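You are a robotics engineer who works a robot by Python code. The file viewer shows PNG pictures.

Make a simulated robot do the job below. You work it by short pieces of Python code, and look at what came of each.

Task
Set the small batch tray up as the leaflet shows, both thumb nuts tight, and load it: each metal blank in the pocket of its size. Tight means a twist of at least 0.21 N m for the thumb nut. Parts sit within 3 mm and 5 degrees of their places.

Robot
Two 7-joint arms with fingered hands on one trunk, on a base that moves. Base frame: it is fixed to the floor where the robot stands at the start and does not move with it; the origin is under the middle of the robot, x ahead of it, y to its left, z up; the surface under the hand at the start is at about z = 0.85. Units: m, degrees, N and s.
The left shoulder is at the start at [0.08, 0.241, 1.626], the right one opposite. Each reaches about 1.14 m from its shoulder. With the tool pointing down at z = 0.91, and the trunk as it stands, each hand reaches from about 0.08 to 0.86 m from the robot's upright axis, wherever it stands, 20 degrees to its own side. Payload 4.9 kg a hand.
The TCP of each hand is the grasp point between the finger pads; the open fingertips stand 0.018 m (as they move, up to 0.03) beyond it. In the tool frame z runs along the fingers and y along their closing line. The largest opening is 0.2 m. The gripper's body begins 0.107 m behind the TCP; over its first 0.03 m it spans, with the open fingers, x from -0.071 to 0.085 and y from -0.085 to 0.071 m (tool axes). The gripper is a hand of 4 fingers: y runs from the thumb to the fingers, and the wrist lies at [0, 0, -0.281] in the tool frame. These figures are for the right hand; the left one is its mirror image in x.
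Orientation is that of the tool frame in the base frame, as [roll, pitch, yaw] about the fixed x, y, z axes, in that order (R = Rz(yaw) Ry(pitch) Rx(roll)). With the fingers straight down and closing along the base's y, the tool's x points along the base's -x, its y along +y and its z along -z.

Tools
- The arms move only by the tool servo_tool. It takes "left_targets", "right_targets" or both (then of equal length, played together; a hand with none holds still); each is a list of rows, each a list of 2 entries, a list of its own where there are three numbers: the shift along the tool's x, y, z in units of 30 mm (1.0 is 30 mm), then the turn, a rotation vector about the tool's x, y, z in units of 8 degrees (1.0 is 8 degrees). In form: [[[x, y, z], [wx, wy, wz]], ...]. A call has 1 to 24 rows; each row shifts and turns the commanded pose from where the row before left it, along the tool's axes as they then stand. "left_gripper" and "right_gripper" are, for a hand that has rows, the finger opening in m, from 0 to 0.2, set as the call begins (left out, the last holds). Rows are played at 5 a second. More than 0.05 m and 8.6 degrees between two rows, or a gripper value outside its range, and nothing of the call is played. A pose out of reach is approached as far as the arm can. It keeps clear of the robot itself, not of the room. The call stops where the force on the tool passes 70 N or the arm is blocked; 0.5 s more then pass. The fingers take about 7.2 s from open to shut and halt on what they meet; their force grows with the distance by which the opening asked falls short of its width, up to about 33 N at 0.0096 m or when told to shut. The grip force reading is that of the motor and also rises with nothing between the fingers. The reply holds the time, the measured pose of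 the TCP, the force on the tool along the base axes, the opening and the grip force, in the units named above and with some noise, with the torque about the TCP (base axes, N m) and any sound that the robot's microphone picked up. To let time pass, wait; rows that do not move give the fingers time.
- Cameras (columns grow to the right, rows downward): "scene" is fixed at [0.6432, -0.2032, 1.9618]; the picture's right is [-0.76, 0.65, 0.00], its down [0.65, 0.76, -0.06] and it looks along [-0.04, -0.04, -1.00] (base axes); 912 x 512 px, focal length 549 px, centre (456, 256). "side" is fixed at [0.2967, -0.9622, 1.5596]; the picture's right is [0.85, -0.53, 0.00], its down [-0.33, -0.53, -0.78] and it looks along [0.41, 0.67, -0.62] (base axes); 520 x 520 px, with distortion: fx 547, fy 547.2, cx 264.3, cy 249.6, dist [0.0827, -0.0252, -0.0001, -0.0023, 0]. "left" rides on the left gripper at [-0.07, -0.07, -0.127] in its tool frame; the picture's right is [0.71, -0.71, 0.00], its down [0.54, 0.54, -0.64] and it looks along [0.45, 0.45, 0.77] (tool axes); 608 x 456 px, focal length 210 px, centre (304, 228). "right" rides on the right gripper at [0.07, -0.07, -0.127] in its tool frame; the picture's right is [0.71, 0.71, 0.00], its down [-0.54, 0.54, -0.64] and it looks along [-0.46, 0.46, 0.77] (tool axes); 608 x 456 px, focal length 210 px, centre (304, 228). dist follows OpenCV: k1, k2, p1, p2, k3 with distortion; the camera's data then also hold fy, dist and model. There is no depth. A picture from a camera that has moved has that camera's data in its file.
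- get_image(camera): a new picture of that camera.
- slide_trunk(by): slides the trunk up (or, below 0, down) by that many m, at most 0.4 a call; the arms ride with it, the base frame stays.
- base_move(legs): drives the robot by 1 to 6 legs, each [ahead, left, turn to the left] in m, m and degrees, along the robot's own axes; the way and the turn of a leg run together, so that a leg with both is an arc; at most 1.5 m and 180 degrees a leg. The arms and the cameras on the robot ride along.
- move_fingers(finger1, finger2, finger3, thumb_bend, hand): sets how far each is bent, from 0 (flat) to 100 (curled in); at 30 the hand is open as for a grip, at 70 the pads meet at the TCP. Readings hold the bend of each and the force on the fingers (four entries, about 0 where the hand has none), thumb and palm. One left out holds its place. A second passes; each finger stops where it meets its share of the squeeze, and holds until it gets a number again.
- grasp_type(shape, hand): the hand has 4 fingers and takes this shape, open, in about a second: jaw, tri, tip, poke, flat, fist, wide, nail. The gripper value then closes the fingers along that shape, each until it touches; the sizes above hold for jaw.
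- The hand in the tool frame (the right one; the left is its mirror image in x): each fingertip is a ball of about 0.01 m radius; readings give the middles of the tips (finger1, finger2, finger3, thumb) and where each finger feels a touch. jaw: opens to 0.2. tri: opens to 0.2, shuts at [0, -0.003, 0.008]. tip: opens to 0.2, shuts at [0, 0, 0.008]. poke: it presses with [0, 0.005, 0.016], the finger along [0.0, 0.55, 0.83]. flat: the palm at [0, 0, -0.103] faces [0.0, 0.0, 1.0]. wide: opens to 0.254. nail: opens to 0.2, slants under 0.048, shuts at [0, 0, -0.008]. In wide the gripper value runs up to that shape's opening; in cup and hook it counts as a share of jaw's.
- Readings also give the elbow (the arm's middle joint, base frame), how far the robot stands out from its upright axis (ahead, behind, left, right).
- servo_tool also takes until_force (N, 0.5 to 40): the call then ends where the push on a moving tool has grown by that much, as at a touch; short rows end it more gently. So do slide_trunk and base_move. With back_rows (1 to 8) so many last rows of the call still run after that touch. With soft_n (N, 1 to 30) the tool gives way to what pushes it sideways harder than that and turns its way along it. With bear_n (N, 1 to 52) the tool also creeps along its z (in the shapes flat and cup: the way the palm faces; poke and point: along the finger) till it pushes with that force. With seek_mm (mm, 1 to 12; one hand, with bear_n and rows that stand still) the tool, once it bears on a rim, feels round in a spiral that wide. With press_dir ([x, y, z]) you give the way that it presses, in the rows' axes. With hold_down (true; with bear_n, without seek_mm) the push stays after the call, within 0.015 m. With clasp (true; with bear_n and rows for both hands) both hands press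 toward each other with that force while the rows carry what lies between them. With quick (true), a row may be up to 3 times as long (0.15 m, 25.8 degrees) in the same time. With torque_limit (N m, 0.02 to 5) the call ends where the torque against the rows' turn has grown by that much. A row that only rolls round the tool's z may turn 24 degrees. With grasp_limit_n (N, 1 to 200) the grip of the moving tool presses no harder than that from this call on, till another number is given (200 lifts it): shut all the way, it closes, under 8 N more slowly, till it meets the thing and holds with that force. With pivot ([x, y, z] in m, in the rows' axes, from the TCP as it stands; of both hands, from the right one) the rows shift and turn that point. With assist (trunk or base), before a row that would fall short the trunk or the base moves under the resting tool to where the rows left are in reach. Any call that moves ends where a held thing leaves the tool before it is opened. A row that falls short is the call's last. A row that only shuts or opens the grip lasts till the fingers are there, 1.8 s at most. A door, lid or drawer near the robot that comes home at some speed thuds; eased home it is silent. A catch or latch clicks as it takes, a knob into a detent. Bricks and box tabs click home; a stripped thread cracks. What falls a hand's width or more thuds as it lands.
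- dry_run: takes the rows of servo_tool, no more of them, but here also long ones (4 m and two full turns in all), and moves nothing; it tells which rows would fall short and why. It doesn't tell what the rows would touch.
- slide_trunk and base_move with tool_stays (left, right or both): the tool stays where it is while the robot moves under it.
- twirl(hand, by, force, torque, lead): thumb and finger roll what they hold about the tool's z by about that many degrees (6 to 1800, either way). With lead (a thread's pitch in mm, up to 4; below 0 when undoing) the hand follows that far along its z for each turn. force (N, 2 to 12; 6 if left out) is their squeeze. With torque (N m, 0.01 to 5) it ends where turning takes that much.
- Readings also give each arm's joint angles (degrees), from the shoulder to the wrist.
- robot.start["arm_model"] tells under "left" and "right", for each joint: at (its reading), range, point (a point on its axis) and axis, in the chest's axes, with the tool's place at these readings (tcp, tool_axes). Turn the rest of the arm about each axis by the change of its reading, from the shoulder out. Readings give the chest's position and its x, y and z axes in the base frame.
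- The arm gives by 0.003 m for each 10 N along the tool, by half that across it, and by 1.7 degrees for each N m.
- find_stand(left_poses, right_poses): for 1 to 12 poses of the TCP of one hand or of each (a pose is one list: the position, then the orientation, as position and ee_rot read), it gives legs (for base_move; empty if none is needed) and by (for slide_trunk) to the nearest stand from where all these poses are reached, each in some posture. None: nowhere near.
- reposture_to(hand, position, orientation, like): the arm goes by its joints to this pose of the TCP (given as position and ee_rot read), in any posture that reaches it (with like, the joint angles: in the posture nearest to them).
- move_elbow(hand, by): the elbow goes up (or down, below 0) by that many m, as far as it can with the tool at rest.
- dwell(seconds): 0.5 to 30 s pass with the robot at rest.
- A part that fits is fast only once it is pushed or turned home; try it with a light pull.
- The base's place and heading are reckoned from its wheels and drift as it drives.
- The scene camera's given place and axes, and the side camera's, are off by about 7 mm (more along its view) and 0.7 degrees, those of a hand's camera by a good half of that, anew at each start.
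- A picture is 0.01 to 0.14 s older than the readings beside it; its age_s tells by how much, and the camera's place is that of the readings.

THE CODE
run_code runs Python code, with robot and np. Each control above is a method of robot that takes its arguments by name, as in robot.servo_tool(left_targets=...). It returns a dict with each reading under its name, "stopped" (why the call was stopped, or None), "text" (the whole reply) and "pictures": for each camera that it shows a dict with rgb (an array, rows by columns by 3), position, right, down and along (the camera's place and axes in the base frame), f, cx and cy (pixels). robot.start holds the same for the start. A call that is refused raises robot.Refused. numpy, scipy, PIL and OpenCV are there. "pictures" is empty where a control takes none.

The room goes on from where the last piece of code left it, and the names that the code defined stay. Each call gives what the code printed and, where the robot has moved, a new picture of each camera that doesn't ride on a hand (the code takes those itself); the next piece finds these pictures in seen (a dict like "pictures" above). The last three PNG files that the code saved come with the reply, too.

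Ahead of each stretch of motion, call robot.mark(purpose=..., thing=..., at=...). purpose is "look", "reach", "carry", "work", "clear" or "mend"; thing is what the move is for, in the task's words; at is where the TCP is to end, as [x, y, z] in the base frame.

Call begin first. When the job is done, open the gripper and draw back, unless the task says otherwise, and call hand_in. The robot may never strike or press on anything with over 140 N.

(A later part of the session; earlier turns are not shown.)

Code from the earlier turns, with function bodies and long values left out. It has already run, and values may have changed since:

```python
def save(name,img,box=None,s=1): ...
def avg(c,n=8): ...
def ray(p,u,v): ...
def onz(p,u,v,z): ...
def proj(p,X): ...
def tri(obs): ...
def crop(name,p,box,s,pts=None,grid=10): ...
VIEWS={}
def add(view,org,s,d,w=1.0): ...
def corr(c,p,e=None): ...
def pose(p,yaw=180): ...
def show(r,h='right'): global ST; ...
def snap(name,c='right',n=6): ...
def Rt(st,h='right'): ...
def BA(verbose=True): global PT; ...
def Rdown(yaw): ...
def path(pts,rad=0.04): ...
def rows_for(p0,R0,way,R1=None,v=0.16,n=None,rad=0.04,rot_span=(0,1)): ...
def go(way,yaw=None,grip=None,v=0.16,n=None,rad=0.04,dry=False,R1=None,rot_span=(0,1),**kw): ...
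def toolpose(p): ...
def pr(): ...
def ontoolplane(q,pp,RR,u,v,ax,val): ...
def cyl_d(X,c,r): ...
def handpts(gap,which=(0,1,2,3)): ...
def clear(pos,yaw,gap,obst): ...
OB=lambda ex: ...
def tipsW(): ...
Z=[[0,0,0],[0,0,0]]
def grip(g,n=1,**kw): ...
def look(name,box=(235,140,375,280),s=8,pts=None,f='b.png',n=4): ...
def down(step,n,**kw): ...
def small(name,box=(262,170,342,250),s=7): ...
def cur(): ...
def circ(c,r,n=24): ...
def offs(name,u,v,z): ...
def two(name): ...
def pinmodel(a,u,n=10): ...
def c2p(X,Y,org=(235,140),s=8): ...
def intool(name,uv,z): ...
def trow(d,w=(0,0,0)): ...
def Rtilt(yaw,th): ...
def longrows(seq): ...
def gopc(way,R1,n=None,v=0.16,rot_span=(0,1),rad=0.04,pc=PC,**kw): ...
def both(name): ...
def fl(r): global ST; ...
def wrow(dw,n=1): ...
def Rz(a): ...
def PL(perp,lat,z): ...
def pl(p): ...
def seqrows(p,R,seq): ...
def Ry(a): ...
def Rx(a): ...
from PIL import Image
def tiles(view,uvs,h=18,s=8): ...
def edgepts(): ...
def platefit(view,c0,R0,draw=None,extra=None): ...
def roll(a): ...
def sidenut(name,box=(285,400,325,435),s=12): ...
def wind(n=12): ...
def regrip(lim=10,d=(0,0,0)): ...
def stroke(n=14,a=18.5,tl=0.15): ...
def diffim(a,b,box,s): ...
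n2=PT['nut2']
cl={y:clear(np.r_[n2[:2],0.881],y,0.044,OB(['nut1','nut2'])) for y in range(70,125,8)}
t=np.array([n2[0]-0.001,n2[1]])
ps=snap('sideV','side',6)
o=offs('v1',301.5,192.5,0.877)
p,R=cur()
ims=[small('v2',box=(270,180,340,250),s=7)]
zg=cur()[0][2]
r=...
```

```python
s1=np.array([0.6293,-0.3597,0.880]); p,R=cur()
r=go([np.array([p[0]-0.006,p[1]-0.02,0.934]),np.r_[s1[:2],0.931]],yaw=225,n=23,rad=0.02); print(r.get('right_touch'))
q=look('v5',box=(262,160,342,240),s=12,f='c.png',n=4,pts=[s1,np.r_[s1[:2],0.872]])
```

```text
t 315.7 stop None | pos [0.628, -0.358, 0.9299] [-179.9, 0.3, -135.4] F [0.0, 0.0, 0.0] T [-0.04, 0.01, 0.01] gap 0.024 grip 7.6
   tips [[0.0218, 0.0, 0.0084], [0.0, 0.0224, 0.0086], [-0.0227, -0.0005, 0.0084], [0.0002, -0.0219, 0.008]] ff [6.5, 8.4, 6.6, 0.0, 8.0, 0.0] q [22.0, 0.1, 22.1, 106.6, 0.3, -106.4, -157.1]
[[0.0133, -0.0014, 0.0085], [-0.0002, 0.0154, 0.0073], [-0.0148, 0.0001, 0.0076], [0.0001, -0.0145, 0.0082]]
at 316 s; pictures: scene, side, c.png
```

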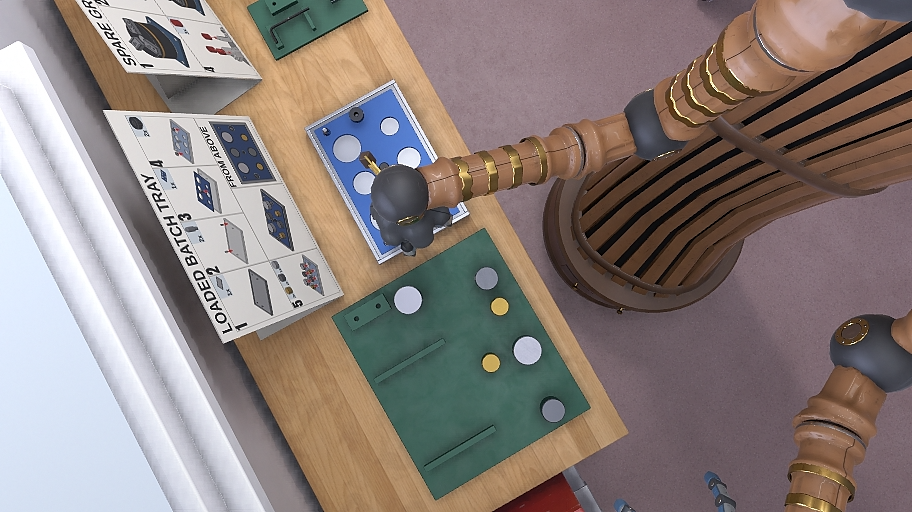

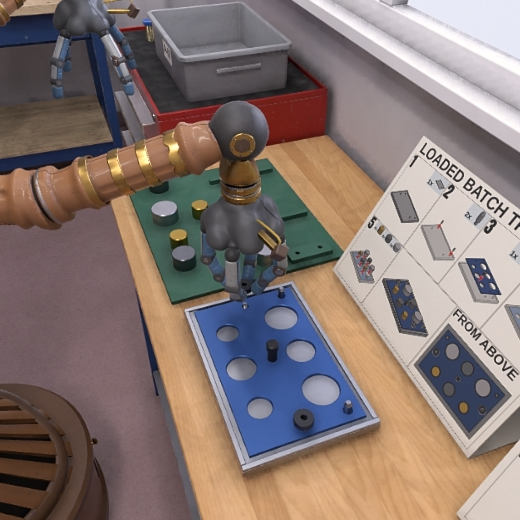

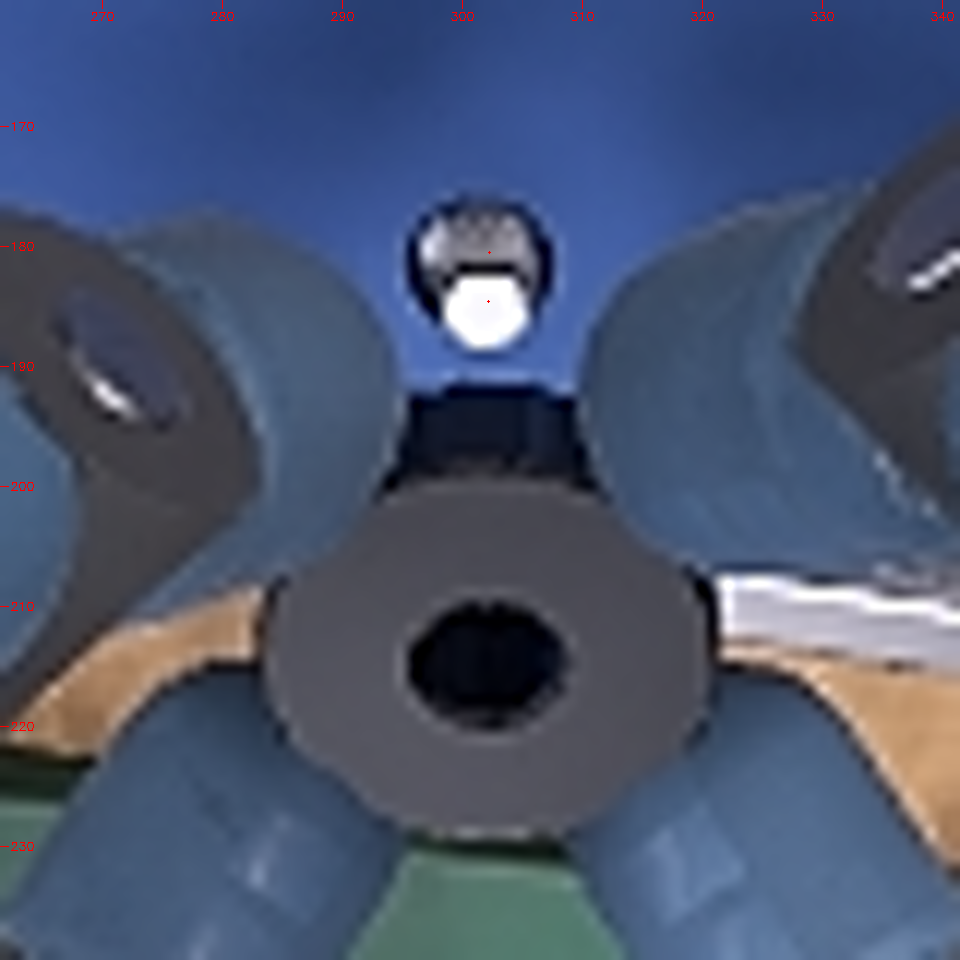

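```python
pv=VIEWS['v5'][1]; tp,tR=toolpose(pv); q=corr('right',pv)
nt=ontoolplane(q,tp,tR,302.1,214.9,2,0.004); o=offs('v5',301.9,185.5,0.880)
p,R=cur(); print(nt,o,p+o)
S1=p+o
r=go([np.r_[p[:2]+o[:2]-(tR@nt)[:2],0.9035]],yaw=225,n=4)
r=down(0.001,8,until_force=3); print(r.get('right_touch'), r.get('heard'))
q=look('v6',box=(262,160,342,240),s=12,f='c.png',n=3)
```

```text
[-0.      0.0003  0.004 ] [ 0.0004  0.0002 -0.0494] [ 0.629  -0.3583  0.8802]
t 316.9 stop None | pos [0.6306, -0.3572, 0.9023] [179.9, 0.2, -134.8] F [0.8, 0.0, -0.3] T [0.02, 0.01, 0.01] gap 0.024 grip 8.0
   tips [[0.0218, 0.0, 0.0084], [0.0, 0.0224, 0.0086], [-0.0227, -0.0005, 0.0084], [0.0002, -0.0219, 0.008]] ff [6.4, 8.4, 6.6, 0.0, 8.1, 0.0] q [21.8, -0.3, 21.9, 103.3, 0.4, -102.8, -157.2]
t 319.0 stop stopped in row 8 (right hand): the force on the tool changed by as much as was asked; the commanded pose now lies on the row's line, as far along as the tool got | pos [0.6296, -0.3598, 0.897] [-180.0, 0.2, -135.0] F [-1.1, -1.2, 0.4] T [-0.03, 0.01, -0.01] gap 0.0238 grip 7.6
   tips [[0.0218, 0.0, 0.0084], [0.0, 0.0224, 0.0086], [-0.0227, -0.0005, 0.0084], [0.0001, -0.0204, 0.0081]] ff [7.1, 8.4, 6.5, 0.1, 8.3, 0.0] q [21.9, -0.4, 22.0, 102.6, 0.4, -102.0, -157.3]
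[[0.0145, -0.0002, 0.0084], [0.0004, 0.015, 0.0085], [-0.0136, -0.0004, 0.0078], [-0.0002, -0.0145, 0.0077]] None
at 319 s; pictures: scene, side, c.png
```

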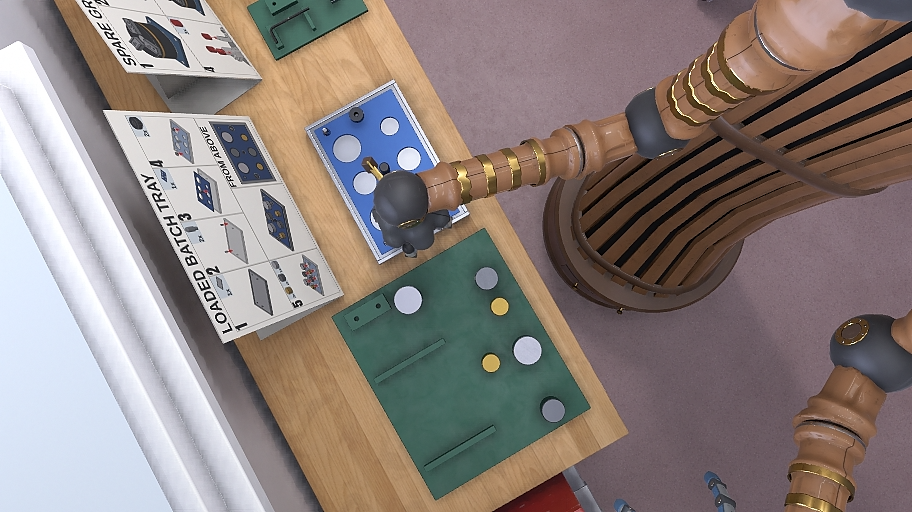

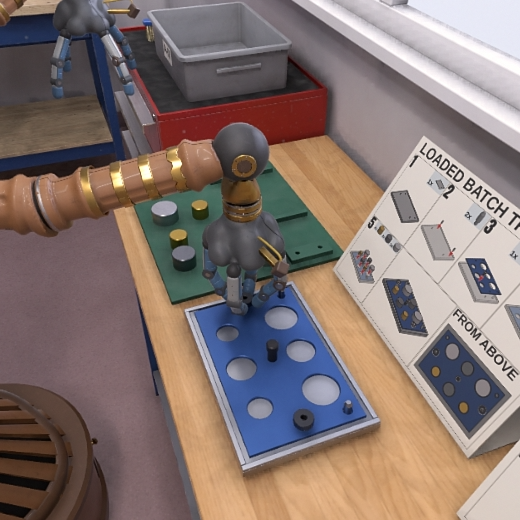

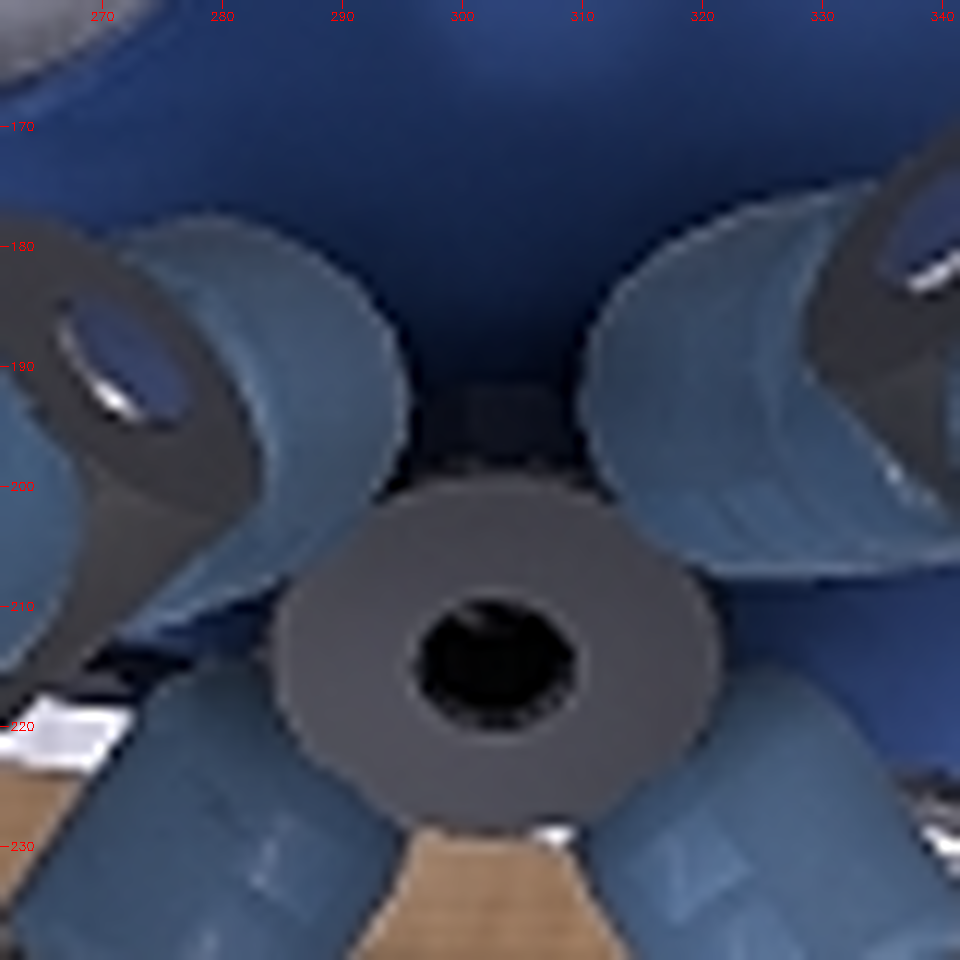

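```python
robot.mark(purpose='work',thing='second thumb nut',at=[0.629,-0.359,0.893])
r=show(robot.servo_tool(right_targets=wrow([-0.0004,-0.0004,0],1)+[roll(14)]+[roll(23.8)]*13,bear_n=2,torque_limit=0.15)); print(r.get('right_touch'), r.get('heard'))
def wind(n=13,a=23.8,ex=10):
    r=grip(0.038,n=1,grasp_limit_n=200)
    return show(robot.servo_tool(right_targets=[roll(-a)]*n+([roll(-ex)] if ex else [])))
bxs=(228,285,262,320)
ims=[sidenut('sv7',bxs)]
if r['stopped'] is None:
    wind(); ims.append(sidenut('sv8',bxs))
q=look('v8',box=(262,170,342,250),s=12,f='c.png',n=4,pts=[np.r_[cur()[0][:2],0.892]]); print(cur()[0])
Image.fromarray(np.hstack(ims)).save('a.png')
```

```text
t 324.3 stop None | pos [0.6295, -0.3591, 0.8966] [-180.0, 0.1, -98.6] F [2.9, 0.7, 0.4] T [-0.02, -0.03, 0.0] gap 0.0253 grip 8.4
   tips [[0.0218, 0.0, 0.0084], [0.0, 0.0224, 0.0086], [-0.0227, -0.0005, 0.0084], [-0.0001, -0.022, 0.009]] ff [6.9, 6.9, 7.6, 0.0, 9.3, 0.0] q [22.4, -0.4, 21.5, 102.5, 0.5, -101.9, 166.2]
[[0.0141, -0.0005, 0.0074], [0.0001, 0.0145, 0.0075], [-0.015, 0.0, 0.0081], [0.0001, -0.0149, 0.0084]] None
t 325.4 stop None | pos [0.6289, -0.3592, 0.8953] [180.0, 0.3, -98.3] F [0.2, -0.4, 0.1] T [-0.03, 0.03, 0.0] gap 0.0372 grip 0.0
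   tips [[0.0274, -0.0001, 0.0075], [0.0001, 0.0288, 0.0086], [-0.0282, -0.0013, 0.0078], [0.0006, -0.0288, 0.0072]] ff [0.0, 0.0, 0.0, 0.0, 0.0, 0.0] q [22.4, -0.4, 21.5, 102.4, 0.4, -101.8, 166.0]
t 329.0 stop None | pos [0.6266, -0.36, 0.896] [179.9, -0.2, -138.7] F [0.4, 0.8, -0.4] T [0.01, 0.02, -0.01] gap 0.0372 grip 0.0
   tips [[0.029, 0.0004, 0.0072], [0.0001, 0.0288, 0.0086], [-0.0282, -0.0013, 0.0078], [0.0006, -0.0288, 0.0072]] ff [0.0, 0.0, 0.0, 0.0, 0.0, 0.0] q [21.6, -0.5, 22.2, 102.4, 0.2, -102.0, -153.6]
[ 0.6272 -0.3601  0.896 ]
at 329 s; pictures: scene, side, c.png, a.png
```

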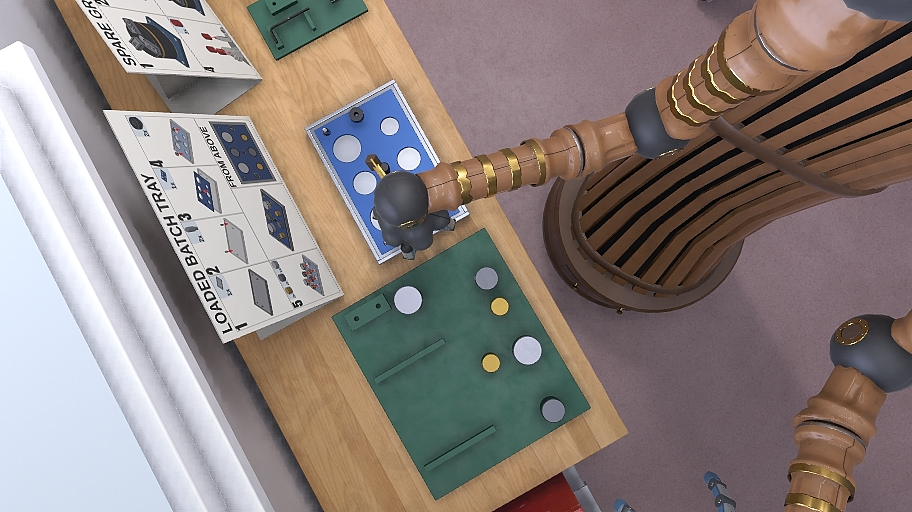

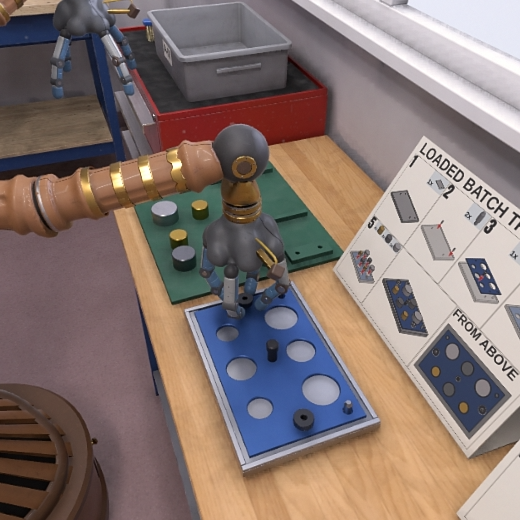

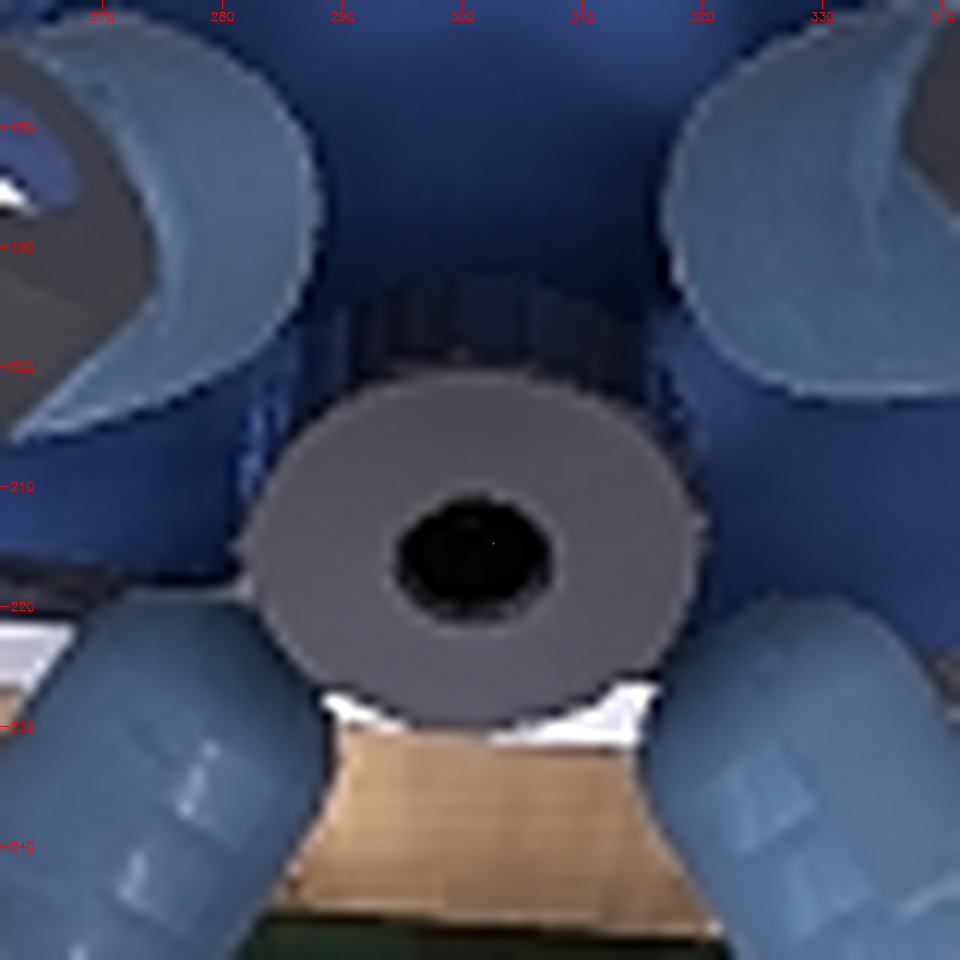

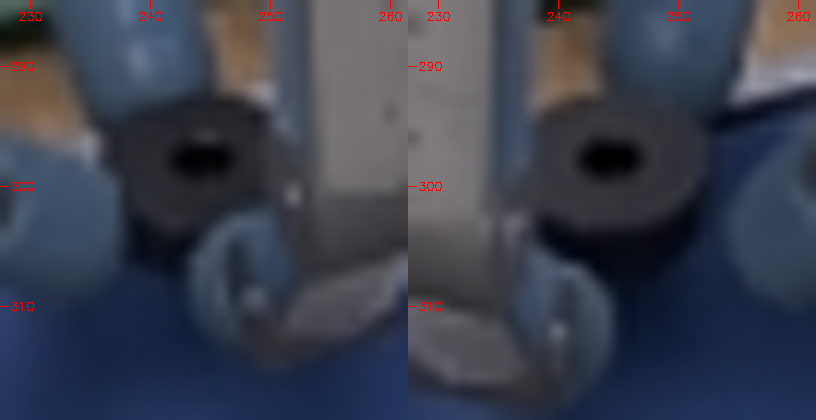

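```python
ims=[crop(None,VIEWS['sv8'][1],bxs,10)]
for i,zt in enumerate((0.8955,0.8945,0.8937)):
    p,R=cur(); d=np.array([0.629,-0.359,zt])-p; d[:2]*=0.7
    regrip(10,d)
    r=show(robot.servo_tool(right_targets=[roll(10)]+[roll(23.8)]*13,torque_limit=0.15)); print(r.get('heard'))
    if r['stopped'] is not None or abs(r['right_ft_torque'][2])>0.09: break
    wind(); ims.append(sidenut('sv9%d'%i,bxs,10))
q=look('v9',box=(262,170,342,250),s=12,f='c.png',n=4,pts=[np.r_[cur()[0][:2],0.889]]); print(cur()[0])
Image.fromarray(np.hstack(ims)).save('a.png')
```

```text
t 330.0 stop None | pos [0.6295, -0.358, 0.8952] [179.9, -0.2, -139.0] F [0.1, 0.0, -0.4] T [0.01, 0.02, 0.05] gap 0.0244 grip 10.6
   tips [[0.0229, 0.0, 0.0082], [-0.0007, 0.0215, 0.0075], [-0.0201, 0.0007, 0.008], [0.0001, -0.0219, 0.0071]] ff [7.4, 7.7, 7.6, 0.0, 7.1, 0.0] q [21.5, -0.3, 22.1, 102.2, 0.1, -101.9, -153.2]
t 333.6 stop None | pos [0.6291, -0.3574, 0.8935] [179.8, 0.2, -98.3] F [-3.2, 1.3, 0.1] T [0.04, 0.05, 0.04] gap 0.0249 grip 9.8
   tips [[0.0229, 0.0, 0.0082], [-0.0007, 0.0215, 0.0075], [-0.0201, 0.0007, 0.008], [0.0001, -0.0219, 0.0071]] ff [8.5, 9.8, 9.4, 0.1, 7.5, 0.0] q [21.9, -0.3, 21.9, 102.0, 0.3, -101.8, 166.1]
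None
t 334.9 stop None | pos [0.63, -0.3586, 0.8941] [-180.0, 0.1, -98.1] F [0.4, 0.5, 1.0] T [0.01, 0.01, -0.01] gap 0.0393 grip 0.2
   tips [[0.0282, 0.0, 0.0083], [-0.0004, 0.0295, 0.0078], [-0.0288, 0.0011, 0.0077], [0.0005, -0.0276, 0.0076]] ff [0.1, 0.0, 0.0, 0.0, 0.1, 0.1] q [21.9, -0.3, 21.9, 102.2, 0.3, -101.9, 165.8]
t 338.4 stop None | pos [0.6297, -0.3588, 0.8942] [179.7, 0.2, -138.5] F [-0.2, 0.6, 0.0] T [-0.05, 0.01, -0.02] gap 0.0392 grip 0.1
   tips [[0.0282, 0.0, 0.0083], [-0.0004, 0.0295, 0.0078], [-0.0288, 0.0011, 0.0077], [0.0005, -0.0276, 0.0076]] ff [0.0, 0.1, 0.1, 0.0, 0.1, 0.0] q [21.7, -0.4, 22.2, 102.3, 0.4, -101.8, -153.8]
t 340.6 stop None | pos [0.6283, -0.3568, 0.8941] [-180.0, 0.1, -138.9] F [-0.5, 1.4, -0.5] T [-0.01, 0.02, -0.03] gap 0.0283 grip 7.2
   tips [[0.0238, 0.0012, 0.0083], [0.0001, 0.0211, 0.0085], [-0.0229, -0.0002, 0.0076], [0.0002, -0.0224, 0.0081]] ff [5.8, 6.1, 5.4, 0.0, 5.8, 0.0] q [21.6, -0.5, 22.1, 102.3, 0.5, -101.7, -153.3]
t 344.4 stop None | pos [0.6292, -0.3584, 0.8933] [179.9, 0.2, -98.4] F [-1.9, -0.2, -0.2] T [0.0, 0.04, 0.04] gap 0.0268 grip 7.7
   tips [[0.022, 0.001, 0.0078], [-0.0001, 0.0217, 0.0078], [-0.0219, 0.0006, 0.008], [0.0003, -0.0214, 0.0071]] ff [7.8, 9.6, 7.4, 0.1, 7.0, 0.1] q [21.9, -0.4, 21.9, 102.1, 0.4, -101.8, 166.0]
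None
t 345.6 stop None | pos [0.6292, -0.3577, 0.8956] [-180.0, 0.2, -98.3] F [0.3, -0.4, -0.8] T [0.0, -0.01, 0.0] gap 0.0369 grip 0.0
   tips [[0.0274, 0.0002, 0.0082], [0.0002, 0.0279, 0.0078], [-0.028, 0.0, 0.0087], [-0.0002, -0.0279, 0.0081]] ff [0.0, 0.0, 0.1, 0.0, 0.0, 0.0] q [21.9, -0.3, 21.9, 102.2, 0.3, -102.0, 165.9]
t 349.4 stop None | pos [0.6287, -0.3569, 0.8961] [-180.0, 0.1, -138.7] F [0.4, 0.1, 0.1] T [0.03, -0.02, 0.0] gap 0.0372 grip 0.0
   tips [[0.0286, 0.001, 0.0082], [0.0005, 0.0289, 0.009], [-0.0288, -0.0004, 0.0083], [-0.0003, -0.0293, 0.0081]] ff [0.1, 0.1, 0.0, 0.0, 0.0, 0.0] q [21.6, -0.5, 22.0, 102.5, 0.3, -101.9, -153.5]
t 350.6 stop None | pos [0.6297, -0.3585, 0.8938] [-180.0, 0.1, -138.8] F [1.1, 0.3, -0.2] T [0.0, -0.03, 0.0] gap 0.0233 grip 8.4
   tips [[0.0221, 0.0001, 0.0076], [-0.0003, 0.0217, 0.0086], [-0.0225, 0.0004, 0.0075], [0.0004, -0.0214, 0.0073]] ff [7.9, 8.5, 8.9, 0.0, 9.9, 0.2] q [21.7, -0.4, 22.1, 102.1, 0.3, -101.5, -153.5]
t 354.1 stop None | pos [0.6282, -0.3592, 0.8916] [180.0, 0.4, -98.5] F [1.4, 2.2, -0.4] T [0.08, -0.03, 0.03] gap 0.0243 grip 9.7
   tips [[0.022, -0.0004, 0.007], [0.0001, 0.0219, 0.0071], [-0.0225, 0.0004, 0.0075], [0.0004, -0.0214, 0.0073]] ff [7.9, 9.0, 10.5, 0.0, 10.0, 0.0] q [22.2, -0.3, 21.8, 101.8, 0.6, -101.5, 166.1]
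None
t 355.9 stop None | pos [0.6284, -0.3595, 0.8912] [179.9, 0.3, -98.1] F [-0.4, 0.6, 0.4] T [-0.02, 0.01, 0.04] gap 0.0387 grip 0.0
   tips [[0.0278, -0.0004, 0.0084], [0.0, 0.028, 0.0078], [-0.0288, 0.0006, 0.0077], [-0.0004, -0.0281, 0.0087]] ff [0.0, 0.0, 0.1, 0.0, 0.0, 0.0] q [22.2, -0.3, 21.8, 101.7, 0.4, -101.4, 165.7]
t 359.6 stop None | pos [0.6292, -0.3595, 0.8918] [179.9, -0.1, -138.4] F [0.0, 0.1, 0.0] T [-0.02, -0.02, 0.0] gap 0.0392 grip 0.0
   tips [[0.0278, -0.0004, 0.0084], [-0.0002, 0.0287, 0.0078], [-0.0288, 0.0006, 0.0077], [0.0, -0.0289, 0.0085]] ff [0.0, 0.0, 0.0, 0.0, 0.0, 0.0] q [21.7, -0.5, 22.1, 101.9, 0.2, -101.4, -153.8]
[ 0.6289 -0.3595  0.8913]
at 360 s; pictures: scene, side, c.png, a.png
```

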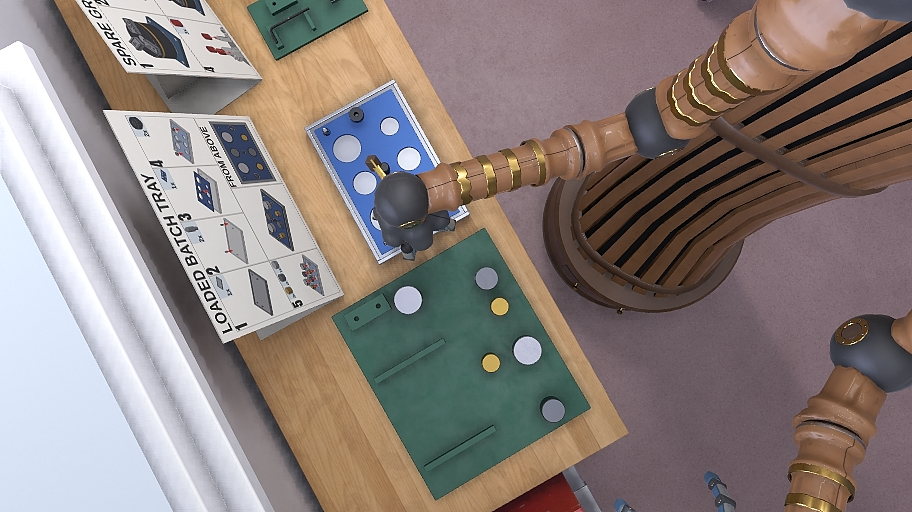

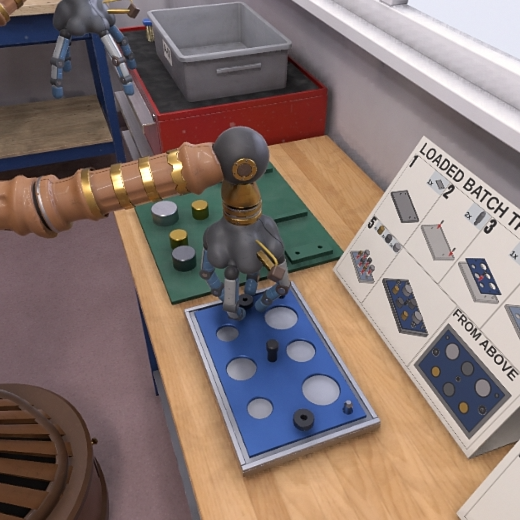

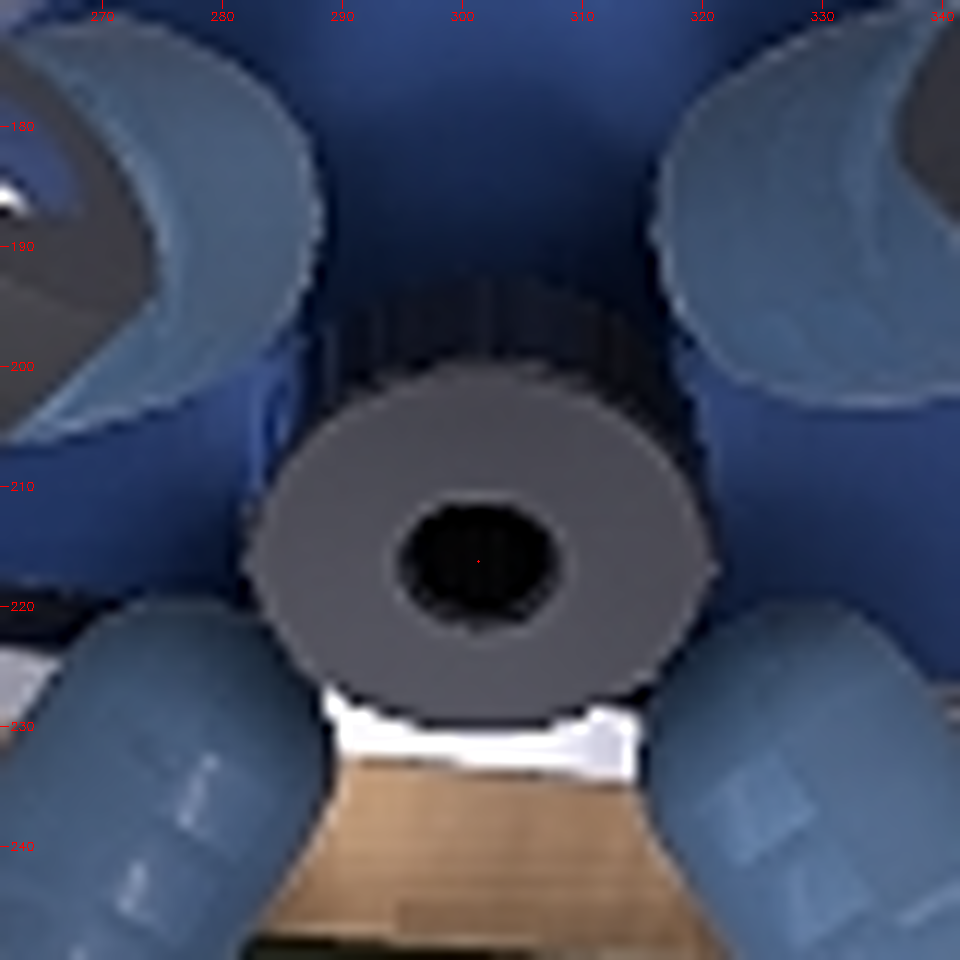

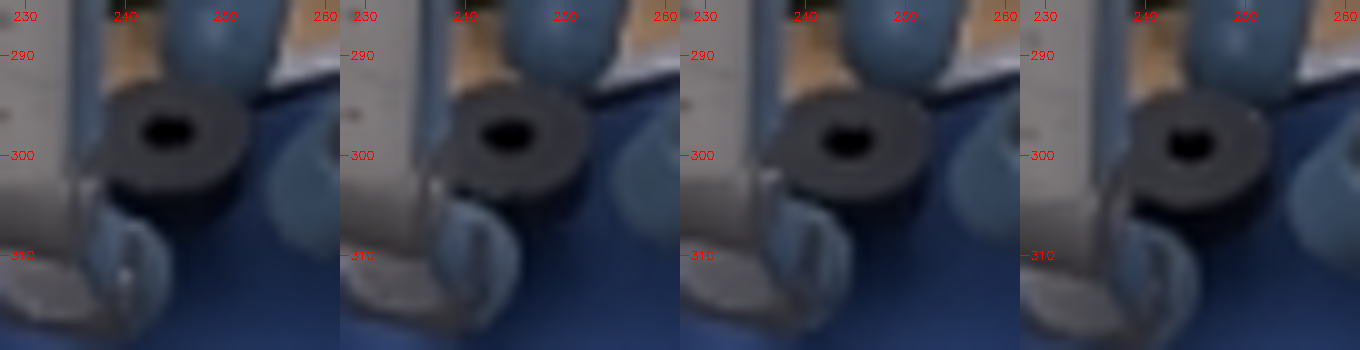

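```python
regrip(10,(0.0002,0.0004,0.0017)); r=stroke(n=17,a=18.8)
print(cur()[0], r.get('right_touch'))
q=look('v10',box=(262,170,342,250),s=12,f='c.png',n=4,pts=[np.r_[cur()[0][:2],0.888]])
```

```text
t 360.8 stop None | pos [0.6287, -0.3586, 0.8942] [-180.0, -0.2, -138.5] F [-0.4, 0.4, 0.3] T [0.01, -0.03, 0.05] gap 0.0264 grip 7.3
   tips [[0.0212, -0.0001, 0.0081], [0.0002, 0.0222, 0.0079], [-0.0223, 0.0002, 0.0084], [0.0, -0.0219, 0.0076]] ff [5.7, 6.7, 6.2, 0.0, 5.9, 0.1] q [21.7, -0.4, 22.0, 102.1, 0.1, -101.6, -153.6]
t 364.7 stop stopped in row 17 (right hand): the torque grew by the amount asked; the commanded pose is now the measured one | pos [0.6309, -0.3592, 0.8933] [179.7, -0.1, -77.7] F [0.7, -3.4, -0.4] T [-0.01, 0.05, 0.24] gap 0.0277 grip 10.1
   tips [[0.0205, 0.0004, 0.0076], [0.0001, 0.0228, 0.0076], [-0.0221, -0.0055, 0.007], [-0.0001, -0.0211, 0.0071]] ff [7.1, 11.4, 8.0, 0.1, 6.6, 0.0] q [21.8, -0.2, 21.9, 101.9, 0.0, -101.8, 145.4]
None
[ 0.6305 -0.3596  0.8935] [[0.014, 0.0008, 0.0068], [-0.001, 0.0169, 0.0081], [-0.0157, -0.0038, 0.0068], [-0.0002, -0.0141, 0.0079]]
at 365 s; pictures: scene, side, c.png
```

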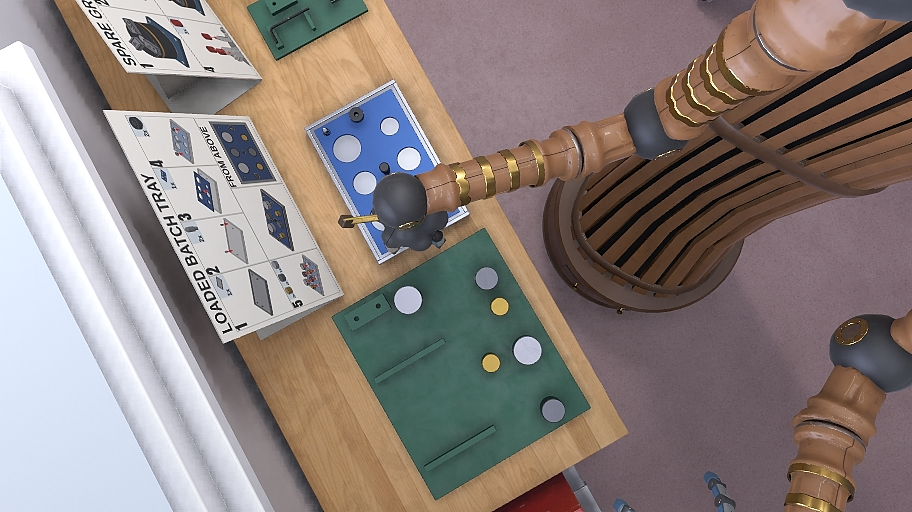

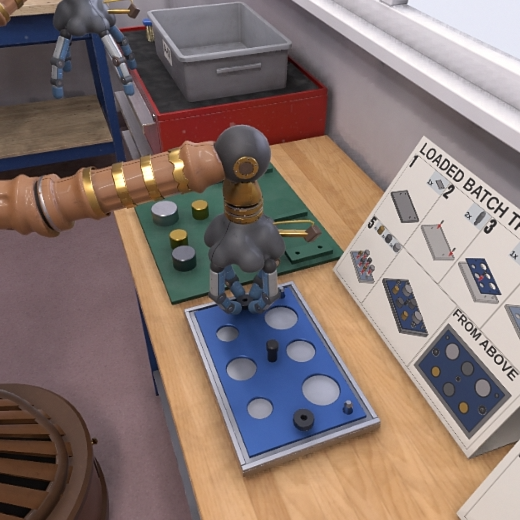

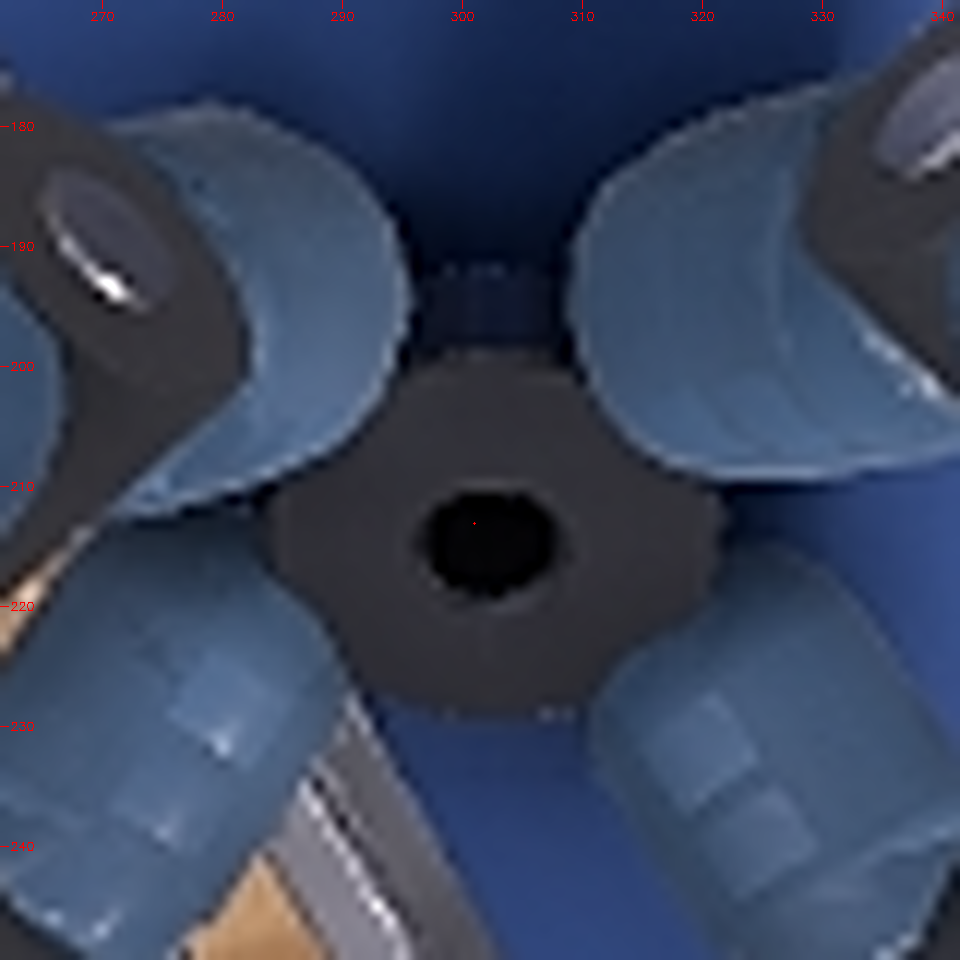

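```python
r=show(robot.servo_tool(right_targets=[roll(2)]*3+[Z]*2,torque_limit=0.11)); print(r.get('heard'), r.get('right_touch'), r.get('right_mean force'))
Image.fromarray(np.hstack([crop(None,VIEWS['v10'][1],(270,180,340,250),8),small('v11',(270,180,340,250),8)])).save('b.png')
```

```text
t 365.9 stop None | pos [0.6313, -0.3591, 0.8935] [179.6, -0.1, -83.9] F [3.6, -3.2, 0.3] T [0.02, 0.01, 0.23] gap 0.0269 grip 10.1
   tips [[0.021, -0.0009, 0.0066], [0.0014, 0.0226, 0.0079], [-0.0222, -0.0019, 0.0079], [-0.0001, -0.0211, 0.0071]] ff [7.4, 12.4, 9.7, 0.0, 5.7, 0.1] q [21.9, -0.1, 21.9, 101.9, -0.1, -101.8, 151.5]
None [[0.0136, 0.001, 0.0074], [0.0003, 0.0177, 0.0088], [-0.015, -0.001, 0.0073], [-0.0015, -0.0128, 0.0078]] [3.67, -2.34, 0.19]
at 366 s; pictures: scene, side, b.png
```

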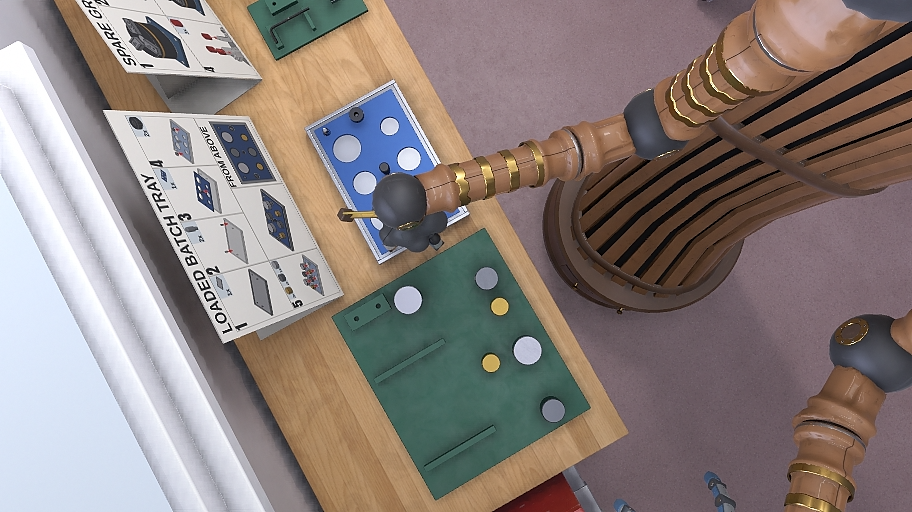

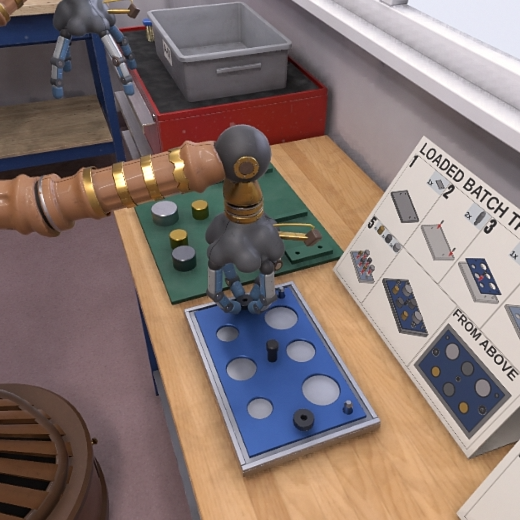

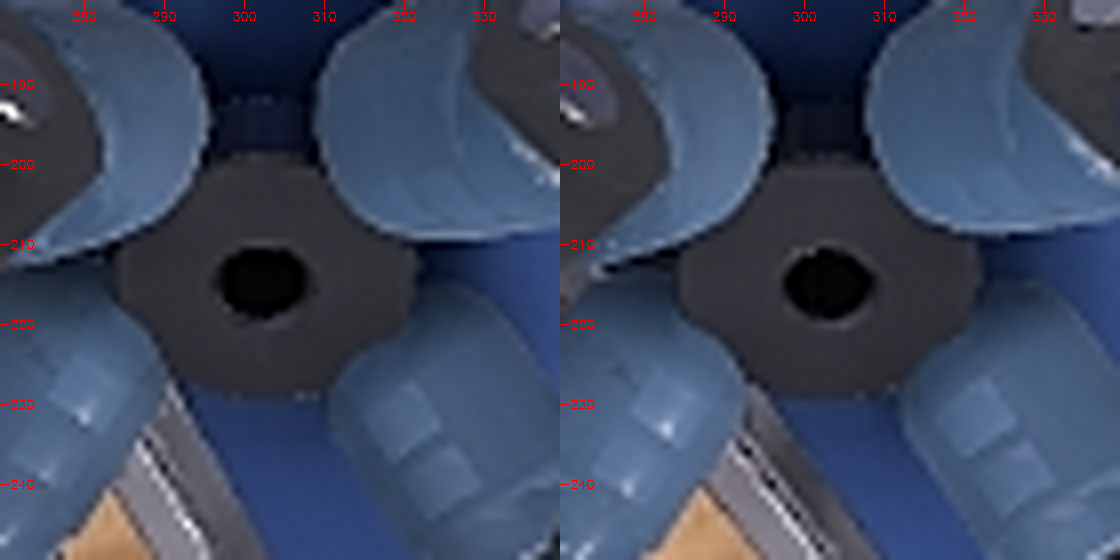

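```python
r=show(robot.servo_tool(right_targets=[Z]*2+[roll(2)]*4+[Z]*2,right_gripper=0.0,grasp_limit_n=15,torque_limit=0.11)); print(r.get('heard'), r.get('right_touch'), r.get('right_mean force'))
Image.fromarray(np.hstack([crop(None,VIEWS['v11'][1],(270,180,340,250),8),small('v12',(270,180,340,250),8)])).save('b.png')
```

```text
t 367.8 stop None | pos [0.6309, -0.3579, 0.8935] [179.8, -0.1, -91.8] F [4.2, -1.1, 0.1] T [-0.03, 0.0, 0.22] gap 0.027 grip 14.8
   tips [[0.0227, -0.0022, 0.0065], [-0.0053, 0.0219, 0.0083], [-0.021, 0.0001, 0.0077], [-0.0004, -0.0194, 0.0074]] ff [14.6, 14.9, 12.8, 0.0, 8.4, 0.1] q [21.8, -0.2, 21.9, 102.0, 0.1, -101.7, 159.6]
None [[0.0156, -0.0008, 0.0072], [-0.0033, 0.0159, 0.0081], [-0.0143, 0.0012, 0.0071], [-0.001, -0.0126, 0.0071]] [4.37, -1.06, -0.85]
at 368 s; pictures: scene, side, b.png
```

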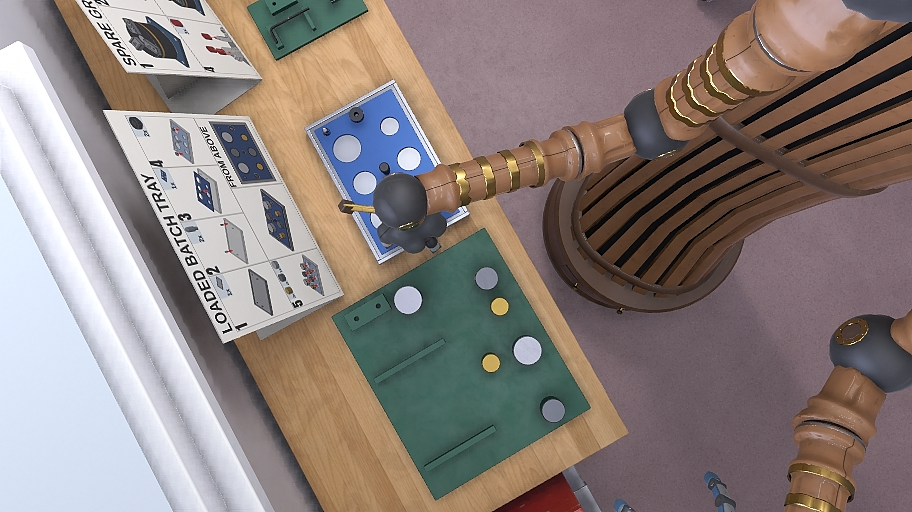

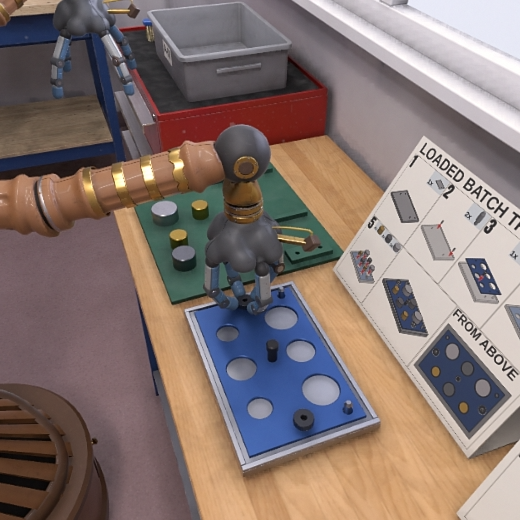

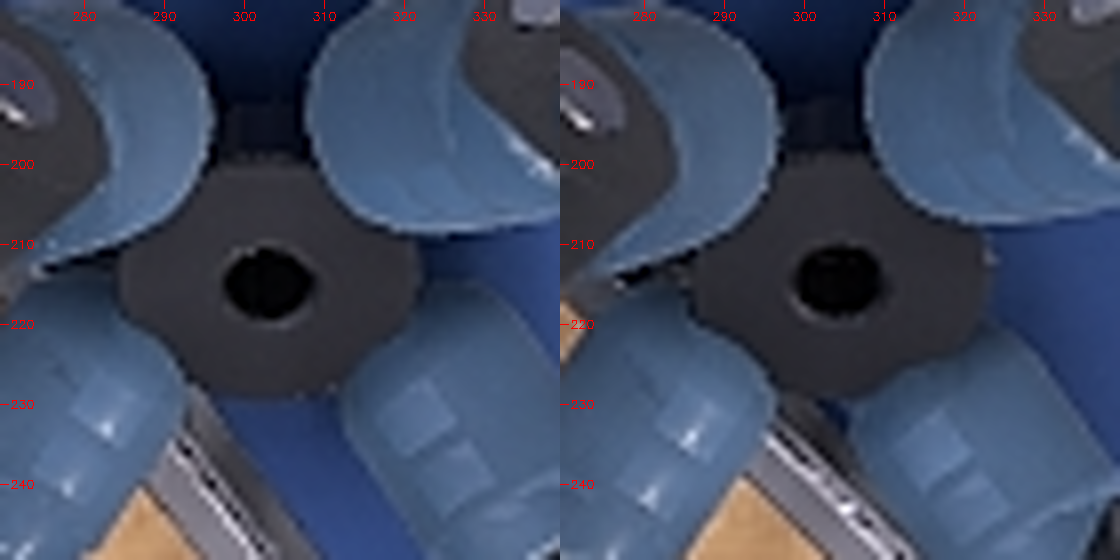

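```python
print(r['text'][-600:]); print(list(r.keys()))
def enh(view,box=(282,186,326,234),s=11,lo=0,hi=90):
    p=VIEWS[view][1]; a=np.clip((p['rgb'].astype(float)-lo)/(hi-lo),0,1)**0.7*255
    return crop(None,{'rgb':a.astype(np.uint8)},box,s)
snap('v12b',n=12)
Image.fromarray(np.hstack([enh(v) for v in ('v10','v11','v12b')])).save('b.png')
Image.fromarray(np.hstack([enh(v) for v in ('u17','u18')])).save('a.png')
```

```text
.021, 0.0001, 0.0077], [-0.0004, -0.0194, 0.0074]]
right_touch: [[0.0156, -0.0008, 0.0072], [-0.0033, 0.0159, 0.0081], [-0.0143, 0.0012, 0.0071], [-0.001, -0.0126, 0.0071]]
right_joint angles: [21.8, -0.2, 21.9, 102.0, 0.1, -101.7, 159.6]
right_elbow: [0.2442, -0.2011, 1.1367]
right joints allow a turn about the tool's z of: [10.0, -330.0]
trunk travel left (down, up): [-0.599, 0.241]
robot x, y, heading: [0.046, 0.0072, 21.5]
stands out: [0.791, 0.3, 0.346, 0.675]
chest position: [0.0514, 0.0088, 1.5812]
chest axes: [[0.9306, 0.3659, -0.0036], [-0.3659, 0.9307, 0.0016], [0.004, -0.0002, 1.0]]
['stopped', 'text', 'time_s', 'left_position', 'left_ee_rot', 'left_ft_force', 'left_mean force', 'left_ft_torque', 'left_finger_gap', 'left_grasp_force', 'left_shape', 'left_bend', 'left_finger forces', 'left_fingertips', 'left_joint angles', 'left_elbow', 'right_position', 'right_ee_rot', 'right_ft_force', 'right_mean force', 'right_ft_torque', 'right_finger_gap', 'right_grasp_force', 'right_shape', 'right_bend', 'right_finger forces', 'right_fingertips', 'right_touch', 'right_joint angles', 'right_elbow', "right joints allow a turn about the tool's z of", 'trunk travel left (down, up)', 'robot x, y, heading', 'stands out', 'chest position', 'chest axes', 'pictures']
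at 368 s; pictures: b.png, a.png
```

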